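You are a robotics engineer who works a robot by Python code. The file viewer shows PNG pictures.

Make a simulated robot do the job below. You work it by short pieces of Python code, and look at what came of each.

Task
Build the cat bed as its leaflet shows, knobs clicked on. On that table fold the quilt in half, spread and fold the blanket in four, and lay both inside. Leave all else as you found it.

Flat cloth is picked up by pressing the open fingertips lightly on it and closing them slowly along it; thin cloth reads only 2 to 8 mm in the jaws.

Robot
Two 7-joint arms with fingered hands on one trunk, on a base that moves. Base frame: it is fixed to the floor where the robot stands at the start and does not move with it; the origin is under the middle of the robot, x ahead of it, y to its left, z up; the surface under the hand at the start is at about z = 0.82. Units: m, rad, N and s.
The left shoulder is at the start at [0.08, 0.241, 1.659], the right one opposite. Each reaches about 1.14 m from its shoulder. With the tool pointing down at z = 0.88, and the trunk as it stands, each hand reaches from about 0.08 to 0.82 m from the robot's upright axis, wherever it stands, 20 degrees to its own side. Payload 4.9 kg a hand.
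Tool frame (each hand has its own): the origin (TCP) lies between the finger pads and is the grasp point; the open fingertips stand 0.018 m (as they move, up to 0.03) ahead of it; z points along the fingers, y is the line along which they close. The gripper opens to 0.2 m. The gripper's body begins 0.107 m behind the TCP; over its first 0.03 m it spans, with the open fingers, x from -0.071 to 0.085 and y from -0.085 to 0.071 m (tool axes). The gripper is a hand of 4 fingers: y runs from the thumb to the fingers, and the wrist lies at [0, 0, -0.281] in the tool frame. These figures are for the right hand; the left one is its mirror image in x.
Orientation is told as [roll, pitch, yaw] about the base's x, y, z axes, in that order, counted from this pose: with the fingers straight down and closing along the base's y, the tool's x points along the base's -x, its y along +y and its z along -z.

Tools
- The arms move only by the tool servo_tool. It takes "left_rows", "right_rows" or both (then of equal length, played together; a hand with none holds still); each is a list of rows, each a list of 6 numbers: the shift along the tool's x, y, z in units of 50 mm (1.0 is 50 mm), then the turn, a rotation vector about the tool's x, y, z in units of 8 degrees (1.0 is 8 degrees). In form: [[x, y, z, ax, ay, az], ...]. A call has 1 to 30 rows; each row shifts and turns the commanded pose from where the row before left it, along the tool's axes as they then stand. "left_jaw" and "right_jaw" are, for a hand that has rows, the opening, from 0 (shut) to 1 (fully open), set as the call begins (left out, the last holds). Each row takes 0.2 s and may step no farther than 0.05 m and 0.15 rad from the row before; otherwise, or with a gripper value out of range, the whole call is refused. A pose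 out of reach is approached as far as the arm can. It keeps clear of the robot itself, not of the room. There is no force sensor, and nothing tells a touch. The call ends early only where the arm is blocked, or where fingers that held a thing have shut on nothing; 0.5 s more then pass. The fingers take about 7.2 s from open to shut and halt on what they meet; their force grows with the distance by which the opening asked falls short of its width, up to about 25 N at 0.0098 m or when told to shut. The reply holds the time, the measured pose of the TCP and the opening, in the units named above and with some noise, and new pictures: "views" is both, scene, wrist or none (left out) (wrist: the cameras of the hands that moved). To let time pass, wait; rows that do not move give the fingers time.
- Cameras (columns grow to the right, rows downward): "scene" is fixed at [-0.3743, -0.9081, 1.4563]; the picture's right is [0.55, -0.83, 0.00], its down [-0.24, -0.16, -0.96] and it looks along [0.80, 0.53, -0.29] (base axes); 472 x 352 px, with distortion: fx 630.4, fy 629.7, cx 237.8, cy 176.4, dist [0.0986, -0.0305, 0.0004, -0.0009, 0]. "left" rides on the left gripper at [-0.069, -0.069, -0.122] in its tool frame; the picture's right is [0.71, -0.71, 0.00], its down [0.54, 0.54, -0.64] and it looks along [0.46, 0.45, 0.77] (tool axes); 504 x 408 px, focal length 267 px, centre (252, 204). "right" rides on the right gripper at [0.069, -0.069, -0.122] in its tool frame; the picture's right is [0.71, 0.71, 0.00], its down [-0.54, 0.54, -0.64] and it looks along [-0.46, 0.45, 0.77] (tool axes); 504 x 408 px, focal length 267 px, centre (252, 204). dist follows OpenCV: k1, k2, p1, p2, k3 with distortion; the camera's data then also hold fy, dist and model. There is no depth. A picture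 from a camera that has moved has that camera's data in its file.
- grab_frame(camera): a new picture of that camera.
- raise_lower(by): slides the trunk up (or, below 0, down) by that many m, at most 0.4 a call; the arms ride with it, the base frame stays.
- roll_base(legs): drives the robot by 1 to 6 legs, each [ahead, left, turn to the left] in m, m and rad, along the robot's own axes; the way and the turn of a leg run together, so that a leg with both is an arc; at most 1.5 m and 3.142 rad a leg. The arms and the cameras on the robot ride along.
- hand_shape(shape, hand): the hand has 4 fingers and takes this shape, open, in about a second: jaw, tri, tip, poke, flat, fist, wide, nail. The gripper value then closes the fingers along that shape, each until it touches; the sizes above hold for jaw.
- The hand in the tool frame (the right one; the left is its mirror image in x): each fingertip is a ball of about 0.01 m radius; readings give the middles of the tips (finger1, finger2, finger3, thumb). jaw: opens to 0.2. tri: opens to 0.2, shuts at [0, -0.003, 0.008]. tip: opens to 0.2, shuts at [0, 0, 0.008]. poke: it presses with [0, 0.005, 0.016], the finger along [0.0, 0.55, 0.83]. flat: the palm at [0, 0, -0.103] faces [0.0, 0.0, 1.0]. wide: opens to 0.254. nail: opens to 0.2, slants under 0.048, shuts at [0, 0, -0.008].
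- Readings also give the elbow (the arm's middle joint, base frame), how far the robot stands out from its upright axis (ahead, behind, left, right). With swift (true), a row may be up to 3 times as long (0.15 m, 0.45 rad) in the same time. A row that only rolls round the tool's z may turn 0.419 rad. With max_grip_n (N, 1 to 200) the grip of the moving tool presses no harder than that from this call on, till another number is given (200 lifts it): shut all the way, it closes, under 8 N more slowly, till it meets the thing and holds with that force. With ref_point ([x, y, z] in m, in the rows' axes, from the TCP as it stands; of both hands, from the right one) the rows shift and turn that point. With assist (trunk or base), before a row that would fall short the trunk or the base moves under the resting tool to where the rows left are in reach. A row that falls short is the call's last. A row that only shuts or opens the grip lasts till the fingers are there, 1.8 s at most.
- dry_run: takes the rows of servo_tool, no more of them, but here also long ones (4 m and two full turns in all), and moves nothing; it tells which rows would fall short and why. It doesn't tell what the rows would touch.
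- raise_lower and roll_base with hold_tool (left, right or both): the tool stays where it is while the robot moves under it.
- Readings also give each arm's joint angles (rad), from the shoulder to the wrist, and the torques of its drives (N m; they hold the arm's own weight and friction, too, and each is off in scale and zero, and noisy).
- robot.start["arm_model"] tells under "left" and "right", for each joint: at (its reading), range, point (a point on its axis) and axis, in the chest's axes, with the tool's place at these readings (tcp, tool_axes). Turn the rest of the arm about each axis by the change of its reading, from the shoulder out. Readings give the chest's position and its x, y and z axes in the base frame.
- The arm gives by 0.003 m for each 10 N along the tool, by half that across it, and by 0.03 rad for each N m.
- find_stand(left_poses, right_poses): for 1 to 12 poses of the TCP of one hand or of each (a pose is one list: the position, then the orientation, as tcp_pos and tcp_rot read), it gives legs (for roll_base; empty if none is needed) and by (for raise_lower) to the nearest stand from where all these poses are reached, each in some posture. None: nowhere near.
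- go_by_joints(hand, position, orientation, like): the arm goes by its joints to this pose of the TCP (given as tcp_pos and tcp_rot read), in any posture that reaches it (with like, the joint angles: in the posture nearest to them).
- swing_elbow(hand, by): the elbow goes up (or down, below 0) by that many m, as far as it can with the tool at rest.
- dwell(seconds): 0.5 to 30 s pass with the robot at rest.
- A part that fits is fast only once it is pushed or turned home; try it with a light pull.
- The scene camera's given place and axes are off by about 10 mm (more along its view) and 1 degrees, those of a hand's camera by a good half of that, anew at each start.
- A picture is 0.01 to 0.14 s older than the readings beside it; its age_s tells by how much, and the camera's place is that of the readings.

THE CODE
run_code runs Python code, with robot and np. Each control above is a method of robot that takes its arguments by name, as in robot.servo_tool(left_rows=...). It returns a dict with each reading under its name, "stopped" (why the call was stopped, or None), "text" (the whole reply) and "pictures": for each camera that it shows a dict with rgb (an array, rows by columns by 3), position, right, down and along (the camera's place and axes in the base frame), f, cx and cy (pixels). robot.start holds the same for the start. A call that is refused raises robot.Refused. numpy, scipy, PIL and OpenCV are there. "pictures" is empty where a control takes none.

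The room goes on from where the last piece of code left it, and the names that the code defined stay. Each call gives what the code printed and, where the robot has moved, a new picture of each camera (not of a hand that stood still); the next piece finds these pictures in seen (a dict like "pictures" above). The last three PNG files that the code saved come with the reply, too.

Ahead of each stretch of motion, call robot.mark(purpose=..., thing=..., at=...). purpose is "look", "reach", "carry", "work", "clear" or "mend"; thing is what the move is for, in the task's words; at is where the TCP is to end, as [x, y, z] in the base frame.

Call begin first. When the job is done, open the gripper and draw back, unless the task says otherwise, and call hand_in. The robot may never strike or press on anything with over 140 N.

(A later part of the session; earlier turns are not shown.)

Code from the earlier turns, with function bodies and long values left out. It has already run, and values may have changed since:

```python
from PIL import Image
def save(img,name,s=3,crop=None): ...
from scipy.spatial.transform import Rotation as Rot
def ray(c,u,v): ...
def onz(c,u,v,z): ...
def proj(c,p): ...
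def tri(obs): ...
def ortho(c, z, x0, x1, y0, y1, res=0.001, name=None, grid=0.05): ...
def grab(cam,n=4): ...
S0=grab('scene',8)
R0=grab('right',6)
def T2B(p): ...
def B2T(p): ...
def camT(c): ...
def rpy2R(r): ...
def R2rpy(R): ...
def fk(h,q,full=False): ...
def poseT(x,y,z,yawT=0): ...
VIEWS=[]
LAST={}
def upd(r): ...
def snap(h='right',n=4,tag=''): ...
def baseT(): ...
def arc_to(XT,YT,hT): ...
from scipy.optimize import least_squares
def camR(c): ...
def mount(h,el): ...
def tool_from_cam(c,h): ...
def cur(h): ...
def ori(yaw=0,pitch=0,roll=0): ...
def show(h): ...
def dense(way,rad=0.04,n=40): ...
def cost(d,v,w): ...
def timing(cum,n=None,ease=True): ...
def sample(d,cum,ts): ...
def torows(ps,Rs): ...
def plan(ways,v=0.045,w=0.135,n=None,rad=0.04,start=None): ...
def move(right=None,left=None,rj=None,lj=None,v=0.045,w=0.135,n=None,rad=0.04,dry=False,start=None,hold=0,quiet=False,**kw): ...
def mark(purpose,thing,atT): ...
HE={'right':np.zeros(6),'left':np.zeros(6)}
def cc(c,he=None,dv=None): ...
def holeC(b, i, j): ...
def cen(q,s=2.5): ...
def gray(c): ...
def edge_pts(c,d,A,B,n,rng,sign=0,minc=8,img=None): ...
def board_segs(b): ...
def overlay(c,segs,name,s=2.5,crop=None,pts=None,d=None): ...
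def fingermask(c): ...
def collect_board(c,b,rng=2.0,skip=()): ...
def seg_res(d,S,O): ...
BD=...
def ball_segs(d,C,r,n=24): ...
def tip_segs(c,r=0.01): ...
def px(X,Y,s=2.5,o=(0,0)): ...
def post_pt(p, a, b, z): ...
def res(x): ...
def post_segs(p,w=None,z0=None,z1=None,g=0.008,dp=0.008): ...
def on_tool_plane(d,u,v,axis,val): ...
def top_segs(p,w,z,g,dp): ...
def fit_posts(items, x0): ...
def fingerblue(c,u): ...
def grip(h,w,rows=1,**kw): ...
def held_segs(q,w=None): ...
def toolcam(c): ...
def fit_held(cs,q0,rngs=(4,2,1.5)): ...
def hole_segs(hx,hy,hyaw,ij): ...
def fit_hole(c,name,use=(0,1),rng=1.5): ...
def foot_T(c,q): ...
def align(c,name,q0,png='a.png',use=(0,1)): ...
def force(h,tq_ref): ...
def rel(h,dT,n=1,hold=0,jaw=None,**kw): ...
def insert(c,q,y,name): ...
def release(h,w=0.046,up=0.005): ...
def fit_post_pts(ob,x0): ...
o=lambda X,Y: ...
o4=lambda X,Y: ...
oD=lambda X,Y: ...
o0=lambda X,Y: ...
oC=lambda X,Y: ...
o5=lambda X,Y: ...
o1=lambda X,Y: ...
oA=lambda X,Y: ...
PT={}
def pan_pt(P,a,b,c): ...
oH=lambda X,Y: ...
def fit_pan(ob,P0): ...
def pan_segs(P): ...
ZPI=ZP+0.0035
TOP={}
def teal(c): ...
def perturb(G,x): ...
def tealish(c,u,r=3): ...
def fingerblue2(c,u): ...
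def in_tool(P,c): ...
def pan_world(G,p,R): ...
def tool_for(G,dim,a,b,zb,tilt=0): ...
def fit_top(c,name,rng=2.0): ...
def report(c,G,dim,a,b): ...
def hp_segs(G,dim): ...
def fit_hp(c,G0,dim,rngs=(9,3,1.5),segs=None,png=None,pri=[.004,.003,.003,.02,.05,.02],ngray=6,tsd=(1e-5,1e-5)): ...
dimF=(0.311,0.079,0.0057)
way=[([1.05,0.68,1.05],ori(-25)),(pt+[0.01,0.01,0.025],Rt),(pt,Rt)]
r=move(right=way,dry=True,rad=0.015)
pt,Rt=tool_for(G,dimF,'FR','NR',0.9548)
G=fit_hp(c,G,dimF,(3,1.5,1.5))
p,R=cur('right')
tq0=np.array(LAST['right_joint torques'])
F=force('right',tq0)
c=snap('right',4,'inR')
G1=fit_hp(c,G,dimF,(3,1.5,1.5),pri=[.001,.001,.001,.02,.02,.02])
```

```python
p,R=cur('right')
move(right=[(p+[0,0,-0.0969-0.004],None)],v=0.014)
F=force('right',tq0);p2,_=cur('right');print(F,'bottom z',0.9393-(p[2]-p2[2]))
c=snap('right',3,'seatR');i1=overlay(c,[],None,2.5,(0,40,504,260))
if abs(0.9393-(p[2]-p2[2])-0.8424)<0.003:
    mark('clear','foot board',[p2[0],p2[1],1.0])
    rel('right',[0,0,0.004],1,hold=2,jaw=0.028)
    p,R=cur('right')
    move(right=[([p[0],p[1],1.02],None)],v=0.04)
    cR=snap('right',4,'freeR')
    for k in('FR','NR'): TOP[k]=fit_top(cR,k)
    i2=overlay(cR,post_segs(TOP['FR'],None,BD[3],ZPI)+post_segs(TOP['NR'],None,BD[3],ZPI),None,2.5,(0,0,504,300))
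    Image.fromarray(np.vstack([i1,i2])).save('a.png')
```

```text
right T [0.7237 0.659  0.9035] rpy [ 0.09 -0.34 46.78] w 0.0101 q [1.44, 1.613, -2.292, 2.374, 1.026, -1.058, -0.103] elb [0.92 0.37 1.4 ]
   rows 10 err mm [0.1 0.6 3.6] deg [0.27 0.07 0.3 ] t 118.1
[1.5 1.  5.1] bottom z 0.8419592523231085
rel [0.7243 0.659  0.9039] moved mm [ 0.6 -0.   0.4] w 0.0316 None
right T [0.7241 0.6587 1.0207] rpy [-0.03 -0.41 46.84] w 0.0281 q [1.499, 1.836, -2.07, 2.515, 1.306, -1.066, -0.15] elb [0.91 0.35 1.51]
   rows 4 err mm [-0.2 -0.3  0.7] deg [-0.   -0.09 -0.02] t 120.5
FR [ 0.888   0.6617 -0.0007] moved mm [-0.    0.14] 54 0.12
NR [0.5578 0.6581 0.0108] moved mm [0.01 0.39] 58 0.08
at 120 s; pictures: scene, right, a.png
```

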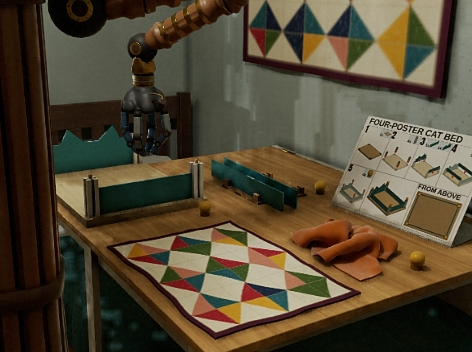

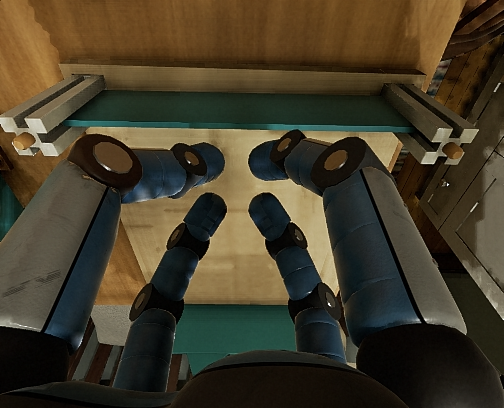

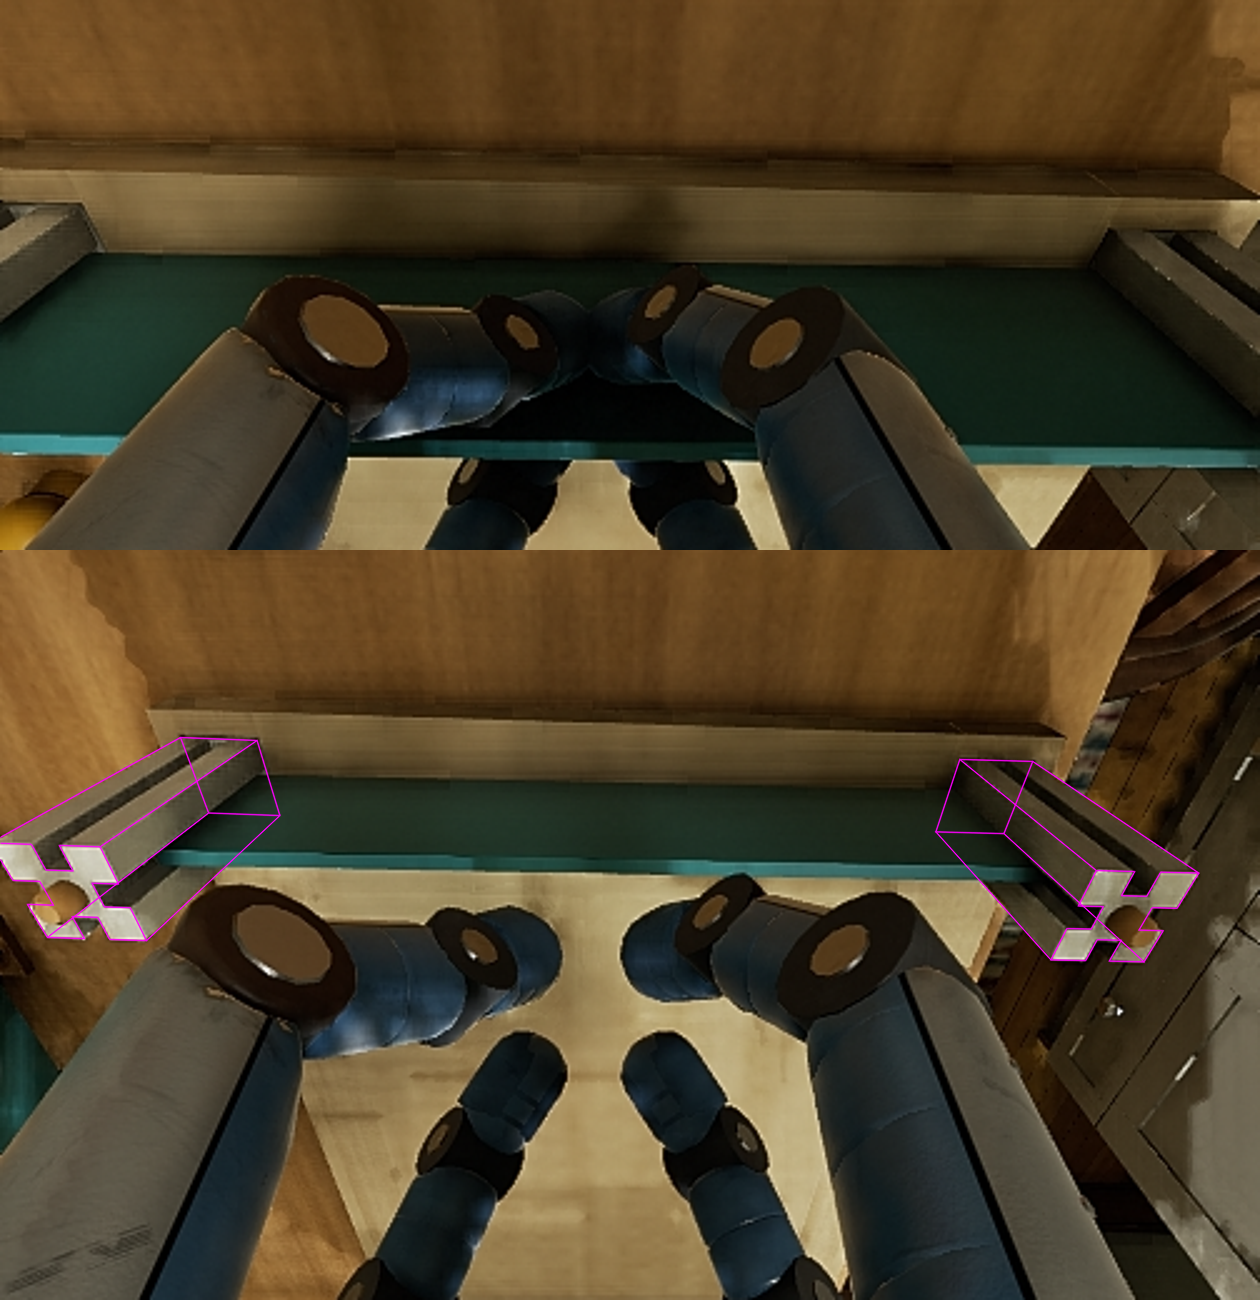

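```python
V={v['tag']:v for v in VIEWS if v['hand']=='right'}
oL=lambda X,Y:(cc(V['liftFoot']),*px(X,Y,3));oLH=lambda X,Y:(cc(V['liftHead']),*px(X,Y,3))
S2=fit_pan([((1,-1,1),oL(1504,210)),((1,1,1),oL(1497,231)),((1,-1,0),oL(1383,165)),((-1,-1,0),oL(70,168)),((1,-1,1),oLH(1487,15)),((1,1,1),oLH(1478,40)),((-1,-1,1),oD(1085,20)),((-1,1,1),oD(1080,50)),((-1,0,1),oA(370,727)),((-1,0,1),o0(525,430)),((1,0,1),o4(1158,947)),((1,0,1),o1(198,639))],[1.119,.672,.881,-0.008,0,.431,.054,.0057])
S1=fit_pan([((-1,0,1),oA(445,650)),((-1,0,1),o5(270,318)),((-1,0,1),o0(627,405)),((-1,-1,0),oC(530,303)),((-1,-1,0),o5(328,258)),((1,0,1),o4(1260,893)),((1,0,1),o1(263,641)),((1,-1,0),o4(1255,772)),((1,-1,0),o1(291,586))],[1.069,.672,.881,-0.008,0,.431,.054,.0057])
ims=[overlay(V[k],pan_segs(S1)+pan_segs(S2),None,1.5) for k in('liftFoot','overD','atA','overFR')]
Image.fromarray(np.vstack([np.hstack(ims[:2]),np.hstack(ims[2:])])).save('a.png')
```

```text
[ 1.1196  0.6705  0.884  -0.008   0.0032  0.4308  0.057   0.0054] [ 0.9  0.1 -0.7  0.1 -0.5 -0.2 -0.2  0.2  0.8  0.1 -0.1 -0.   0.8  0.7  0.  -0.2 -0.2 -1.1  0.2 -1.  -0.6  0.   0.7 -0.   0.1  0.3]
[ 1.0696  0.671   0.8849 -0.0025 -0.0002  0.4296  0.0593  0.0046] [ 0.7  0.  -0.1  0.1  0.3 -0.3 -0.2  0.2 -0.4 -0.3 -0.5  0.5  0.1 -0.1 -0.3 -0.2  1.1  0.5 -0.  -0.1]
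at 120 s; pictures: a.png
```

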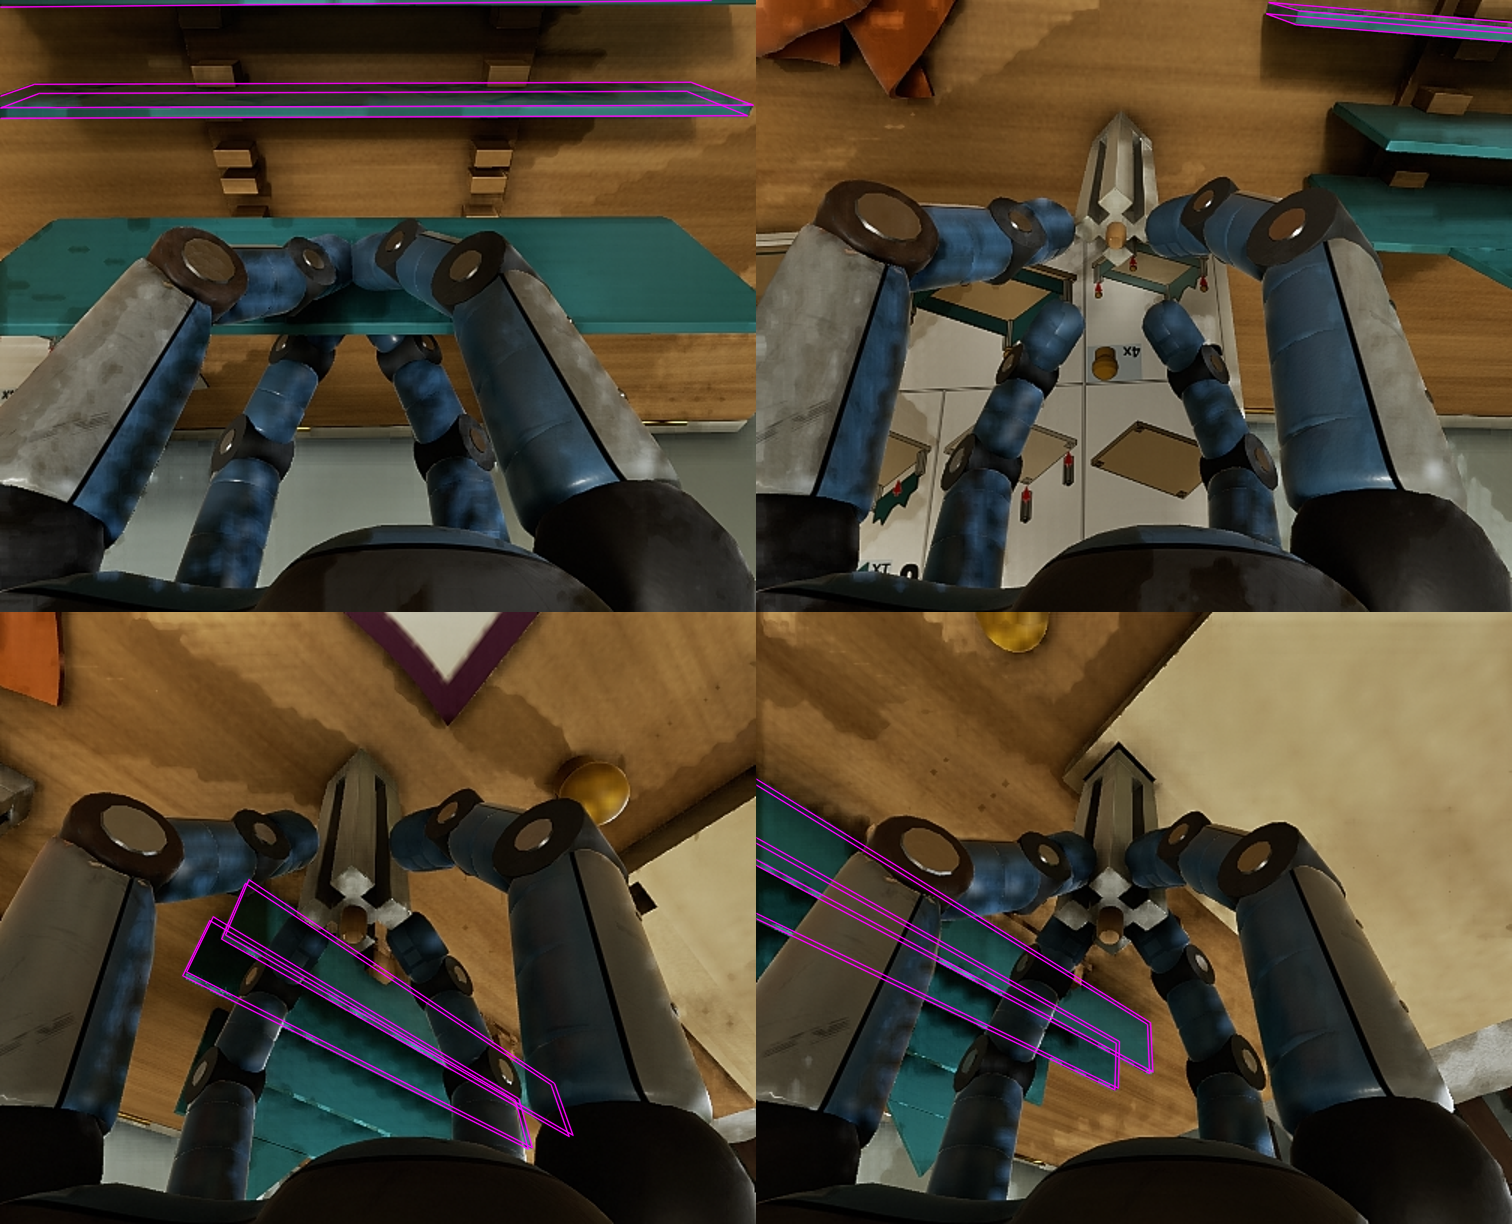

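```python
dimS=(0.431,0.059,0.0057);S2[2]=0.885;S1[2]=0.885
mark('reach','side board',[S2[0],S2[1],0.875])
RS=ori(45+np.degrees(S2[3]))
way=[([1.08,0.668,1.02],RS),([S2[0],S2[1],0.93],RS)]
r=move(right=way,dry=True,rad=0.05)
if 'every row' in r['text']:
    move(right=way,rad=0.05)
    c=snap('right',4,'overS2');i1=overlay(c,pan_segs(S2)+pan_segs(S1),None,3,(130,0,370,408))
    move(right=[([S2[0],S2[1],0.875],RS)],v=0.02)
    ca=snap('right',8,'atS2');i2=overlay(ca,pan_segs(S2)+pan_segs(S1),None,3,(130,0,370,408))
    Sa=snap('scene',12,'atS2')
    Image.fromarray(np.hstack([i1,i2])).save('a.png')
```

```text
12 rows: every row is in reach
right fingertips at the last pose, as now bent (base frame): [[1.27, 0.165, 0.922], [1.283, 0.196, 0.922], [1.314, 0.183, 0.922], [1.3, 0.152, 0.922]]
right T [1.1196 0.6706 0.9293] rpy [-0.16 -0.14 44.65] w 0.0281 q [1.471, 1.606, -2.089, 1.417, 1.689, -1.061, -1.223] elb [0.92 0.36 1.4 ]
   rows 12 err mm [-0.   0.1 -0.7] deg [-0.02 -0.21  0.11] t 123.6
right T [1.1184 0.6707 0.8761] rpy [ 0.06  0.31 44.34] w 0.0281 q [1.435, 1.536, -2.136, 1.34, 1.676, -1.014, -1.241] elb [0.92 0.37 1.37]
   rows 4 err mm [-1.2  0.2  1.1] deg [-0.18  0.26 -0.2 ] t 124.8
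at 125 s; pictures: scene, right, a.png
```

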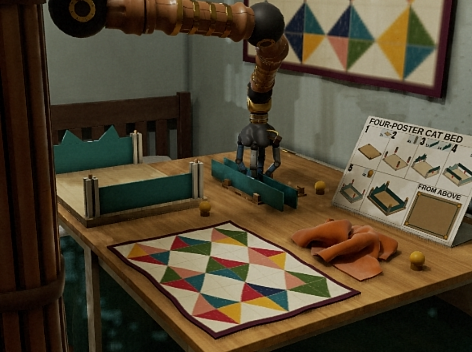

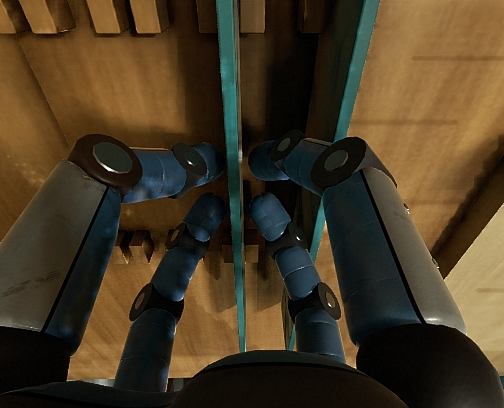

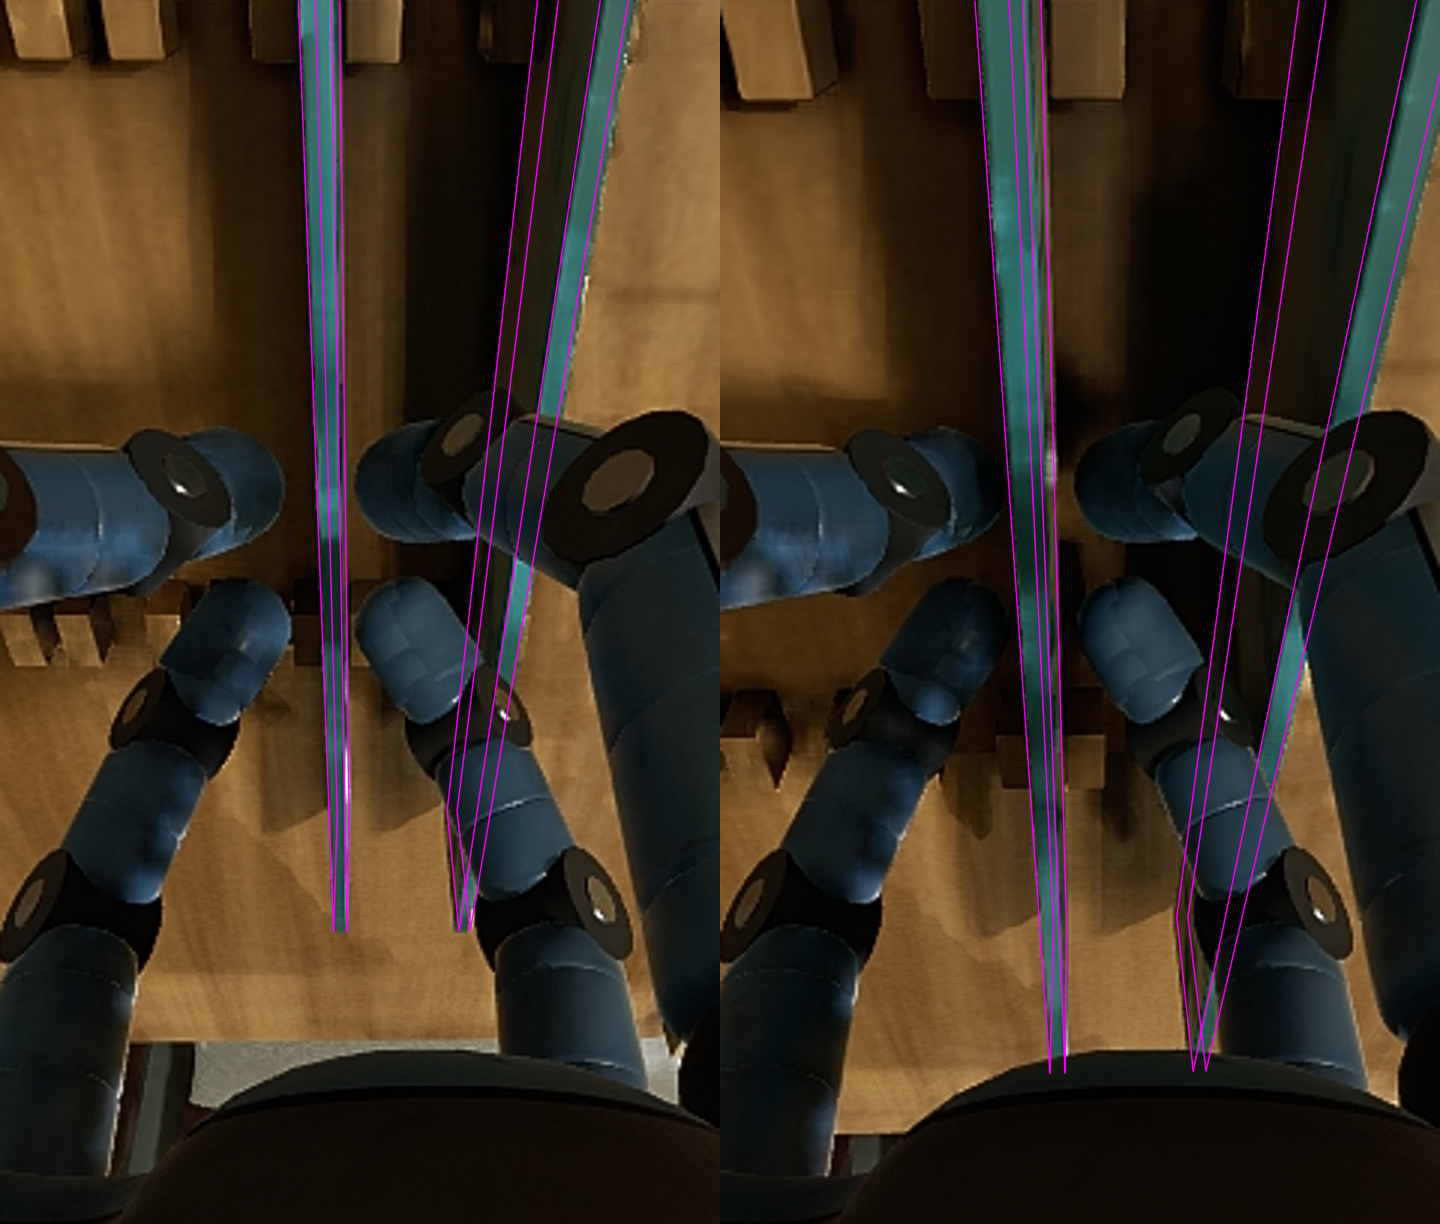

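```python
RS4=Rot.from_euler('x',np.radians(4)).as_matrix()@RS
move(right=[([S2[0],S2[1],0.876],RS4)],n=1)
ca=snap('right',8,'atS2b');Sa=snap('scene',12,'atS2b')
grip('right',0.0)
cg=snap('right',8,'gripS2');Sg=snap('scene',12,'gripS2');show('right')
Image.fromarray(np.hstack([overlay(k,pan_segs(S2),None,3,(190,0,300,360)) for k in(ca,cg)]+[overlay(k,[],None,9,(220,240,270,360)) for k in(ca,cg)])).save('a.png')
```

```text
right T [1.1201 0.6699 0.8762] rpy [ 3.05 -2.92 44.27] w 0.0281 q [1.487, 1.52, -2.112, 1.365, 1.676, -0.963, -1.272] elb [0.91 0.35 1.36]
   rows 1 err mm [ 0.5 -0.6  0.2] deg [ 0.22  0.05 -0.19] t 125.5
grip right 0.0094 [[0.0123, 0.0017, 0.0066], [0.0017, 0.0132, 0.0075], [-0.012, -0.0012, 0.0057], [0.0006, -0.0122, 0.0072]] None t 127.0
right T [1.1198 0.6704 0.8755] rpy [ 3.01 -2.88 44.39] w 0.0094 q [1.487, 1.52, -2.112, 1.365, 1.674, -0.963, -1.274] elb [0.91 0.35 1.36]
at 127 s; pictures: scene, right, a.png
```

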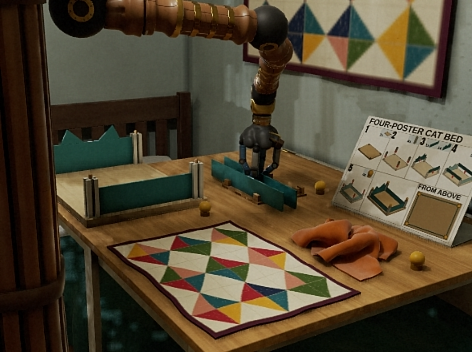

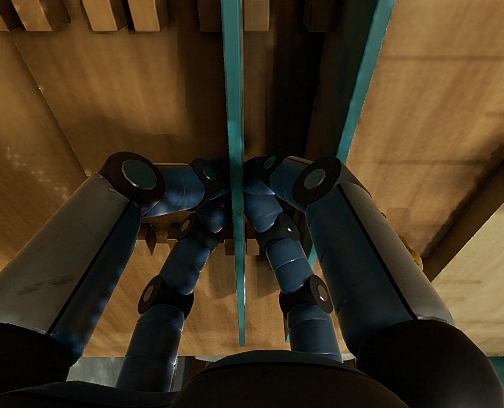

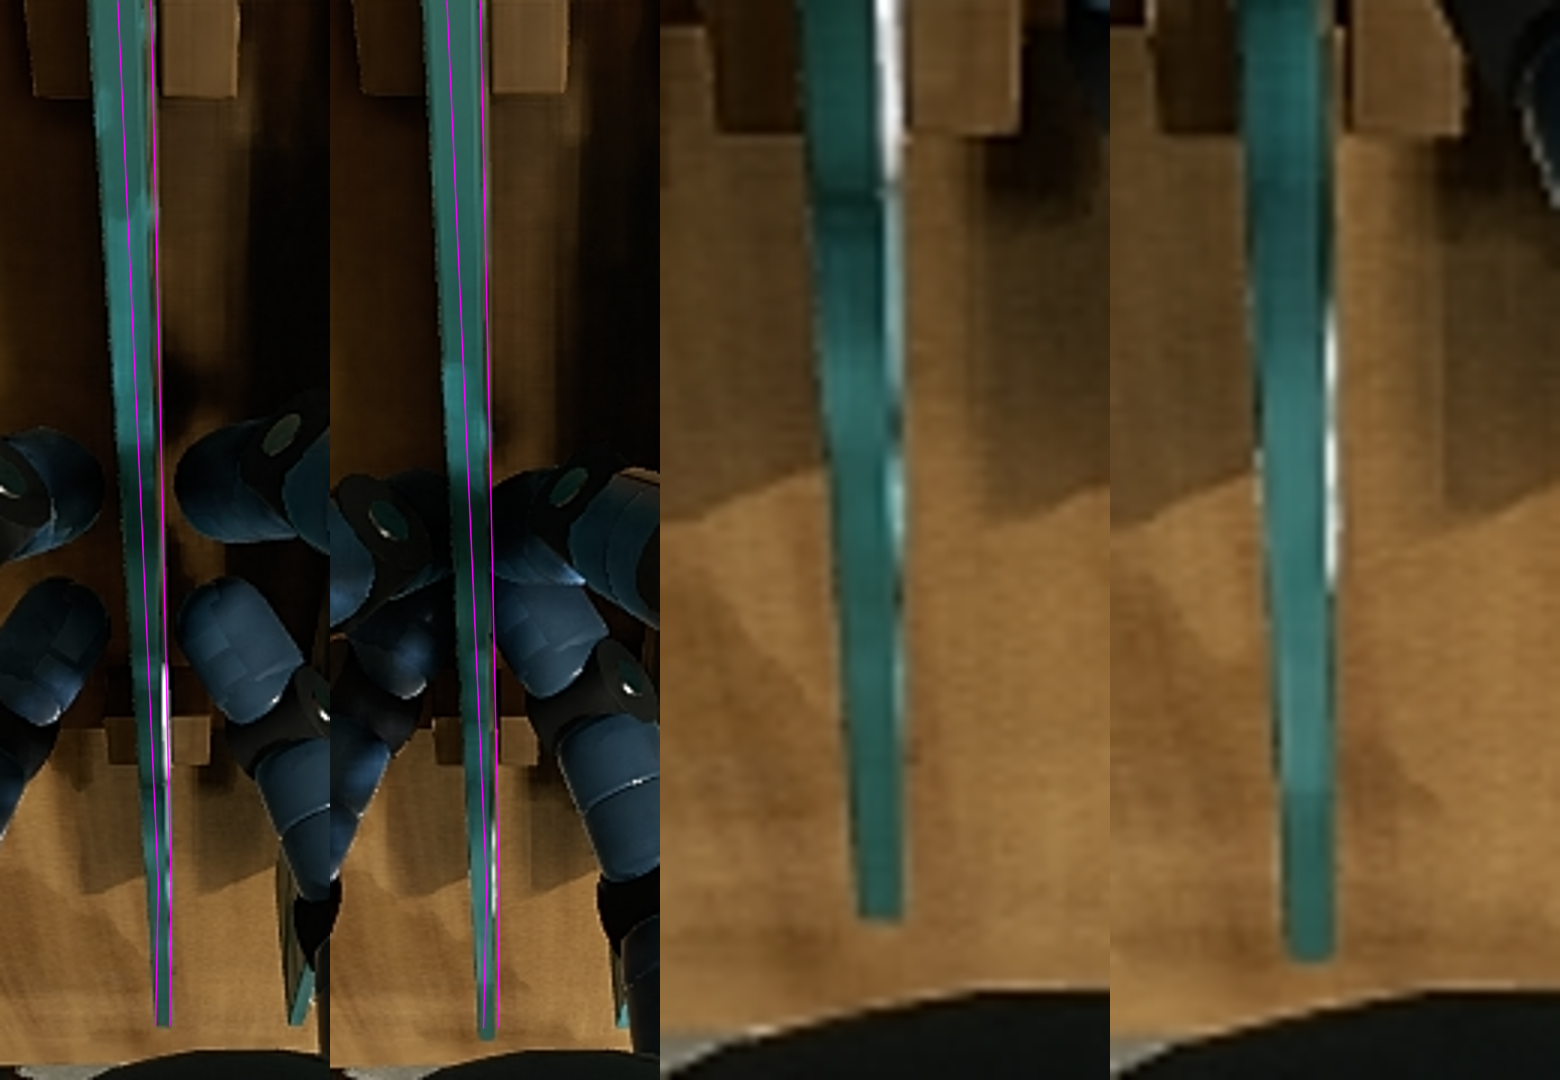

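```python
# calibrate the scene camera on known points
sc=lambda X,Y:px(X,Y,7,(40,100))
Sx=[v for v in VIEWS if v['hand']=='scene'][-3]
known=[(np.r_[TOP['NR'][:2],ZPI+0.012],sc(352,524)),(np.r_[TOP['FR'][:2],ZPI+0.012],sc(1094,411)),(np.r_[TOP['FL'][:2],ZPI+0.012],sc(667,210)),(PT['K1'],sc(1155,747)),(PT['K2'],px(590,545,3)),(PT['K3'],px(724,812,6,(200,50)))]
d0=cc(R0)
for a,b in[((207,131),(1083,881)),((610,663),(691,661))]: known.append((onz(d0,*px(*a),0.826),px(*b,3)))
for a,b in[((504,199),(860,868)),((647,284),(736,846)),((765,370),(611,821)),((718,480),(631,767)),((603,417),(747,790)),((697,122),(723,906)),((829,229),(599,881))]: known.append((onz(d0,*px(*a),0.826),px(*b,3)))
s=least_squares(lambda e:np.r_[np.concatenate([proj(cc(S0,e),p)-u for p,u in known])/.5,e[:3]/.012,e[3:]/.02],np.zeros(6),loss='soft_l1');HE['scene']=s.x;print(s.x.round(4),(s.fun*.5).round(1))
Image.fromarray(np.vstack([np.hstack([overlay(k,[],None,16,(270,175,315,215)) for k in(Sa,Sg)]),np.hstack([overlay(k,[],None,16,(205,150,250,180)) for k in(Sa,Sg)])])).save('a.png')
overlay(Sg,pan_segs(S2),'b.png',10,(200,140,320,220))
```

```text
[ 0.01    0.0241  0.0138 -0.0005 -0.0171 -0.018 ] [-1.  -0.  -0.3  0.1  0.2 -0.2 -0.1  0.8  0.3 -0.2  0.3  0.2 -0.9 -1.4 -0.7  0.1  0.   0.6 -0.1  0.3  2.  -0.4 -0.1  0.1  0.7 -0.1  0.5  0.2 -0.1 -0.9  0.4
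  1.   0.6 -0.  -0.4 -0.4]
at 127 s; pictures: a.png, b.png
```

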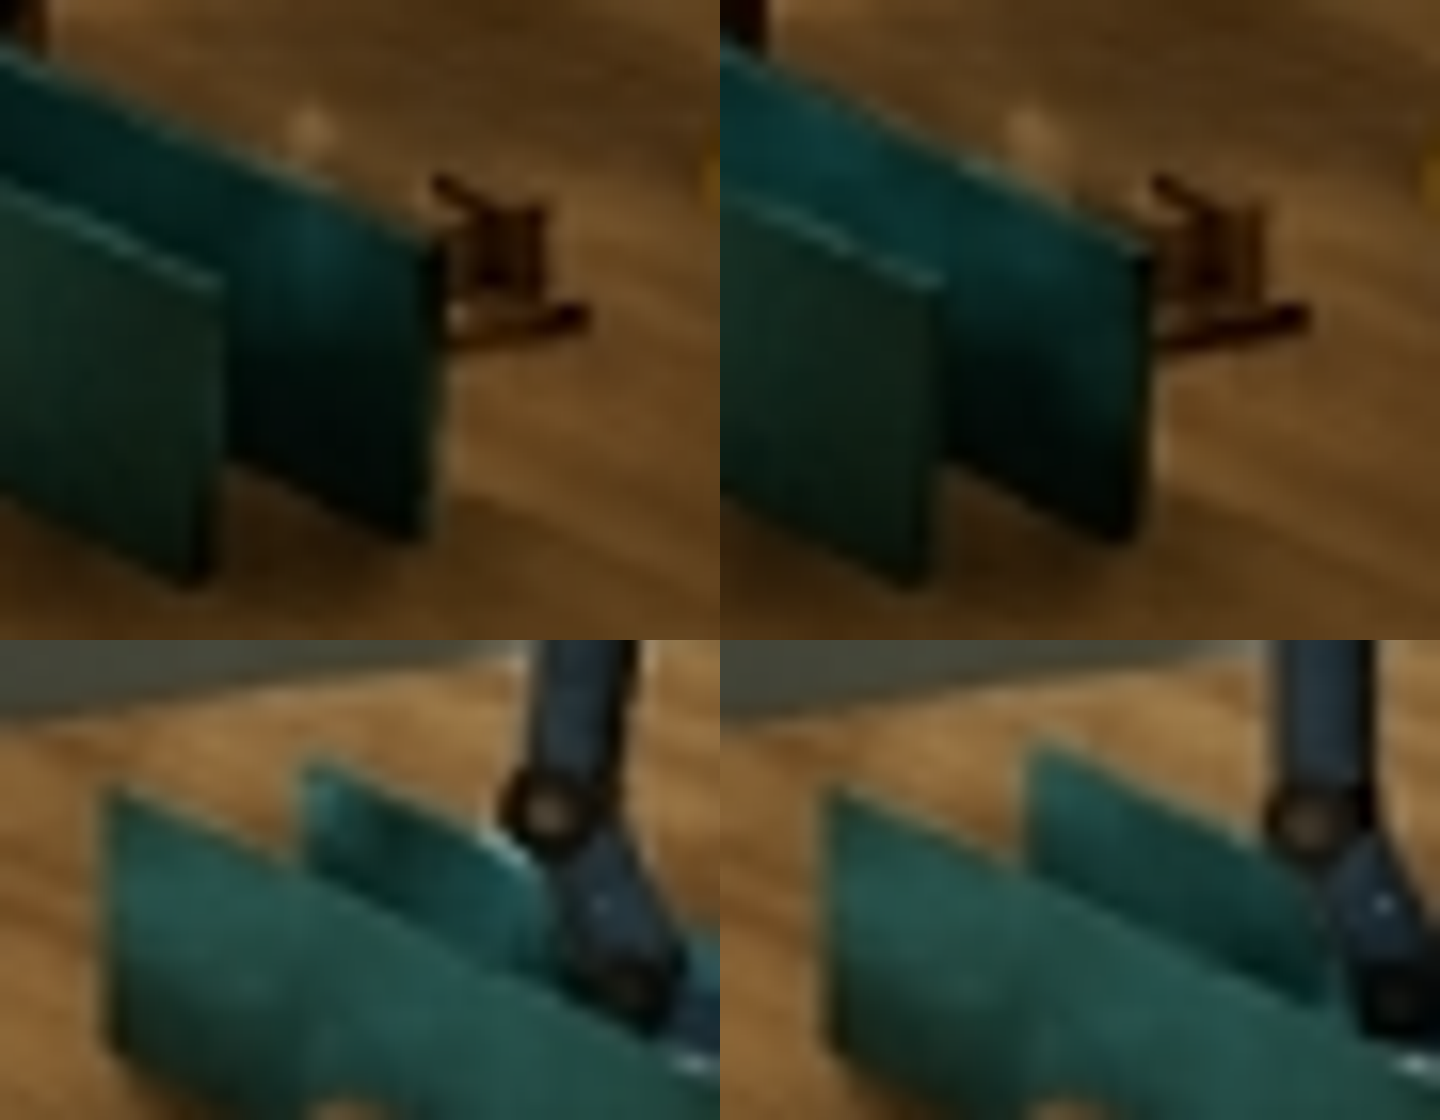

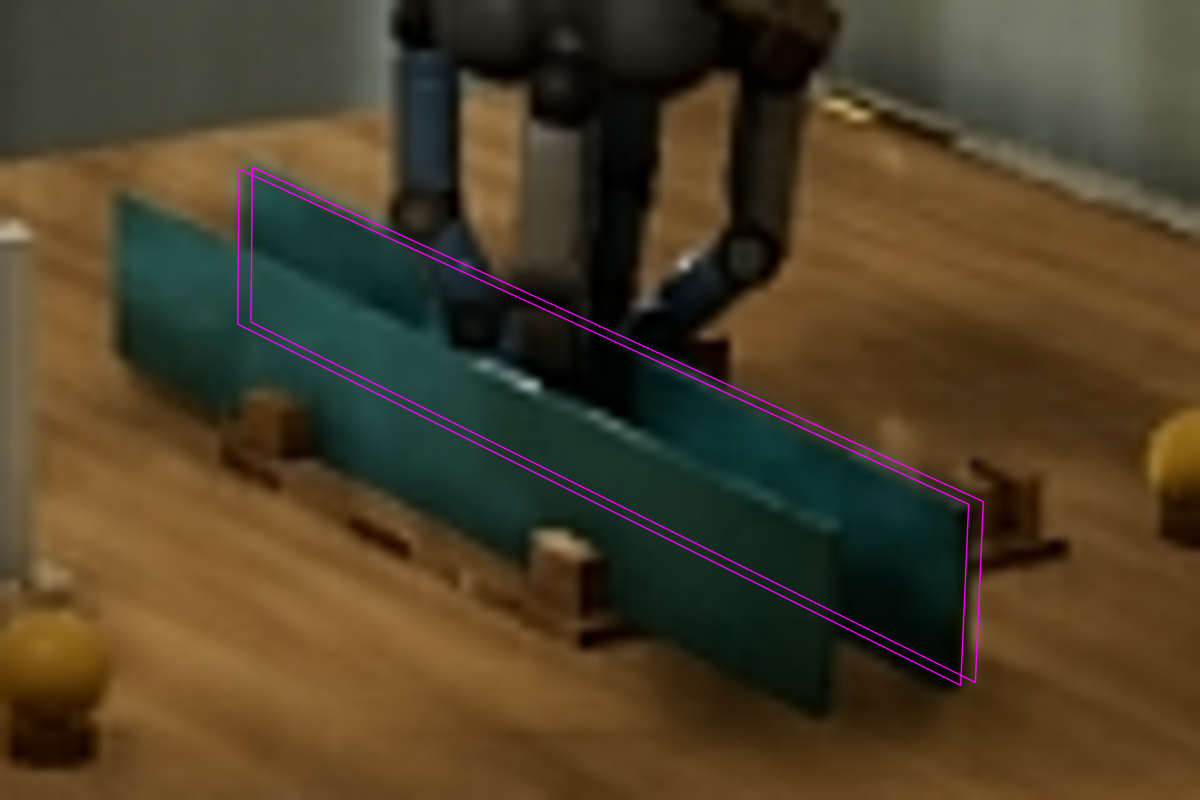

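```python
def side_segs_hand(W,dim):
    p,R=W;L,Ht,t=dim;f=lambda a,b,c:p+R@np.array([b*t/2,a*L/2,-(1-c)*Ht])
    return [(f(-.42,1,1),f(-.12,1,1)),(f(.3,1,1),f(.97,1,1)),(f(-.42,-1,1),f(-.12,-1,1)),(f(.3,-1,1),f(.97,-1,1)),(f(1,-.4,1),f(1,.4,1)),(f(-.4,-1,0),f(-.1,-1,0)),(f(.4,-1,0),f(.9,-1,0))]
def side_segs_scene(W,dim):
    p,R=W;L,Ht,t=dim;f=lambda a,b,c:p+R@np.array([b*t/2,a*L/2,-(1-c)*Ht])
    return [(f(-.95,1,1),f(-.4,1,1)),(f(.55,1,1),f(.95,1,1)),(f(-1,1,.15),f(-1,1,.85)),(f(1,-1,.15),f(1,-1,.85)),(f(-.95,-1,0),f(-.3,-1,0)),(f(.3,-1,0),f(.95,-1,0))]
def collect(c,d,S,use,n,rng,minc,img):
    O=[]
    for i in use: O+=[(i,t,u) for t,u in edge_pts(c,d,*S[i],n[i] if hasattr(n,'__len__') else n,rng,0,minc,img)]
    return O
W0=(S2[:3].copy(),Rot.from_euler('yz',[0,S2[3]]).as_matrix())
for ch,cs in((ca,Sa),(cg,Sg)):
    S=side_segs_hand(W0,dimS);O=collect(ch,cc(ch),S,(0,1,2,3),14,5,4,teal(ch))+collect(ch,cc(ch),S,(4,),3,7,4,teal(ch));r=seg_res(cc(ch),S,O);k=np.array([o[0] for o in O])
    print('hand',[(i,r[k==i].round(1)[[0,-1]].tolist(),np.median(r[k==i]).round(2)) for i in np.unique(k)])
    S=side_segs_scene(W0,dimS);O=collect(cs,cc(cs),S,(0,1,2,3),14,2.5,3,teal(cs));r=seg_res(cc(cs),S,O);k=np.array([o[0] for o in O])
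    print('scene',[(i,r[k==i].round(1).tolist()) for i in np.unique(k)])
```

```text
hand [(np.int64(0), [-1.6, -1.0], np.float64(-1.49)), (np.int64(1), [-0.5, -0.4], np.float64(-0.45)), (np.int64(2), [-2.1, -1.1], np.float64(-1.48)), (np.int64(3), [-2.6, -0.4], np.float64(-1.36)), (np.int64(4), [-0.2, -0.1], np.float64(-0.17))]
scene [(np.int64(0), [-0.5, -0.4, -0.5, -0.5, -0.4, -0.4, -0.4, -0.5, -0.5, -0.5, -0.5, -0.5, -0.4, -0.3]), (np.int64(1), [-1.0, -0.7, -0.6, -0.6, -0.6, -0.6, -0.6, -0.6, -0.6, -0.7, -0.7, -0.7, -0.7, -0.6]), (np.int64(2), [-0.4, -0.4, -0.4, -0.4, -0.4, -0.3, -0.3, -0.3, -0.3, -0.4, -0.6, -0.7, -0.9, -1.0]), (np.int64(3), [0.3, 0.2, 0.1, -0.1, -0.2, -0.2, -0.3])]
hand [(np.int64(0), [-3.9, -1.3], np.float64(-2.61)), (np.int64(1), [0.3, -4.0], np.float64(0.86)), (np.int64(2), [-4.3, -1.5], np.float64(-2.77)), (np.int64(3), [-1.0, 1.1], np.float64(0.23)), (np.int64(4), [-4.0, -4.1], np.float64(-4.08))]
scene [(np.int64(0), [-0.7, -0.7, -0.8, -0.8, -0.6, -0.5, -0.6, -0.8, -0.8, -0.8, -0.7, -0.6, -0.5, -0.4]), (np.int64(1), [-0.1, 0.1, 0.2, 0.3, 0.4, 0.3, 0.3, 0.3, 0.3, 0.3, 0.3, 0.3, 0.4, 0.4]), (np.int64(2), [-1.2, -1.2, -1.2, -1.2, -1.2, -1.2, -1.2, -1.2, -1.2, -1.3, -1.4, -1.5, -1.5, -1.6]), (np.int64(3), [0.8, 0.7, 0.5, 0.4, 0.3, 0.3, 0.2])]
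at 127 s; pictures: none, as the robot has not moved
```

```python
def fit_side(c,G0,dim,pri=[.002,.0004,.001,.02,.01,.02],rngs=(6,3,2),png=None,bottom=False):
    d=toolcam(c);x=np.zeros(6)
    for rng in rngs:
        S=side_segs_hand(perturb(G0,x),dim);O=[]
        for i,sg in((0,-1),(1,-1),(2,1),(3,1)):
            O+=[(i,t,u) for t,u in edge_pts(c,d,*S[i],16,rng,sg,4,teal(c))]
        if rng<5 or True: O+=[(4,t,u) for t,u in edge_pts(c,d,*S[4],3,max(rng,6),0,4,teal(c))]
        s=least_squares(lambda y:np.r_[seg_res(d,side_segs_hand(perturb(G0,y),dim),O)/.4,y/pri],x,loss='cauchy' if rng<2.5 else 'soft_l1',x_scale=.001);x=s.x
    G=perturb(G0,x);print('delta mm',(x[:3]*1000).round(2),'deg',np.degrees(x[3:6]).round(2),'n',np.bincount([o[0] for o in O]),'res',round(np.median(abs(s.fun))*.4,2))
    if png: Image.fromarray(np.hstack([overlay(c,side_segs_hand(G,dim),None,3,(190,0,300,360),[o[2] for o in O],d),overlay(c,[],None,6,(200,0,280,180)),overlay(c,[],None,6,(200,180,280,360))])).save(png)
    return G
Wg=perturb(W0,np.array([0,0.0008,0.0013,np.radians(0.7),0,np.radians(-0.45)]))
d=cc(cg);G=(d['tR'].T@(Wg[0]-d['tp']),d['tR'].T@Wg[1])
G=fit_side(cg,G,dimS,png='b.png')
pt,Rt=tool_for(G,dimS,'FR','FL',0.964);print(pt,np.degrees(R2rpy(Rt)))
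mark('carry','side board',pt-[0,0,0.121])
p,R=cur('right')
way=[(p+[0,0,0.07],None),([1.04,0.75,1.04],Rt),(pt+[0.005,-0.003,0.025],Rt),(pt,Rt)]
r=move(right=way,dry=True,rad=0.02)
if 'every row' in r['text']:
    move(right=way,rad=0.02,v=0.028)
    c=snap('right',8,'overFar');Sb=snap('scene',12,'overFar')
    G=fit_side(c,G,dimS,png='a.png');report(c,G,dimS,'FR','FL')
    d=cc(c);W=pan_world(G,d['tp'],d['tR'])
    overlay(Sb,side_segs_scene(W,dimS)+post_segs(TOP['FR'],None,BD[3],ZPI)+post_segs(TOP['FL'],None,BD[3],ZPI),'c.png',11,(115,95,225,205))
```

```text
delta mm [-0.64 -0.02  0.89] deg [-0.2  -0.03 -0.03] n [16 16 16 16  3] res 0.14
[0.88709528 0.88521984 1.01130676] [ 2.67564787 -2.50924083 45.81713296]
12 rows: every row is in reach
right fingertips at the last pose, as now bent (base frame): [[1.151, 0.46, 1.003], [1.157, 0.474, 1.004], [1.174, 0.465, 1.005], [1.168, 0.452, 1.003]]
right T [0.8864 0.885  1.0109] rpy [ 2.77 -2.49 46.01] w 0.009 q [1.175, 1.749, -2.011, 1.792, 1.648, -1.04, -0.593] elb [0.92 0.49 1.47]
   rows 18 err mm [-0.6 -0.2 -0.4] deg [0.05 0.07 0.2 ] t 131.1
delta mm [ 0.1  -0.   -0.74] deg [ 0.46  0.01 -0.74] n [16 16 16 16  3] res 0.1
FR across -2.64  gap to groove floor 1.23  z 0.9609
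FL across 1.39  gap to groove floor 0.67  z 0.9648
lean deg 0.08
at 131 s; pictures: scene, right, b.png, a.png, c.png
```

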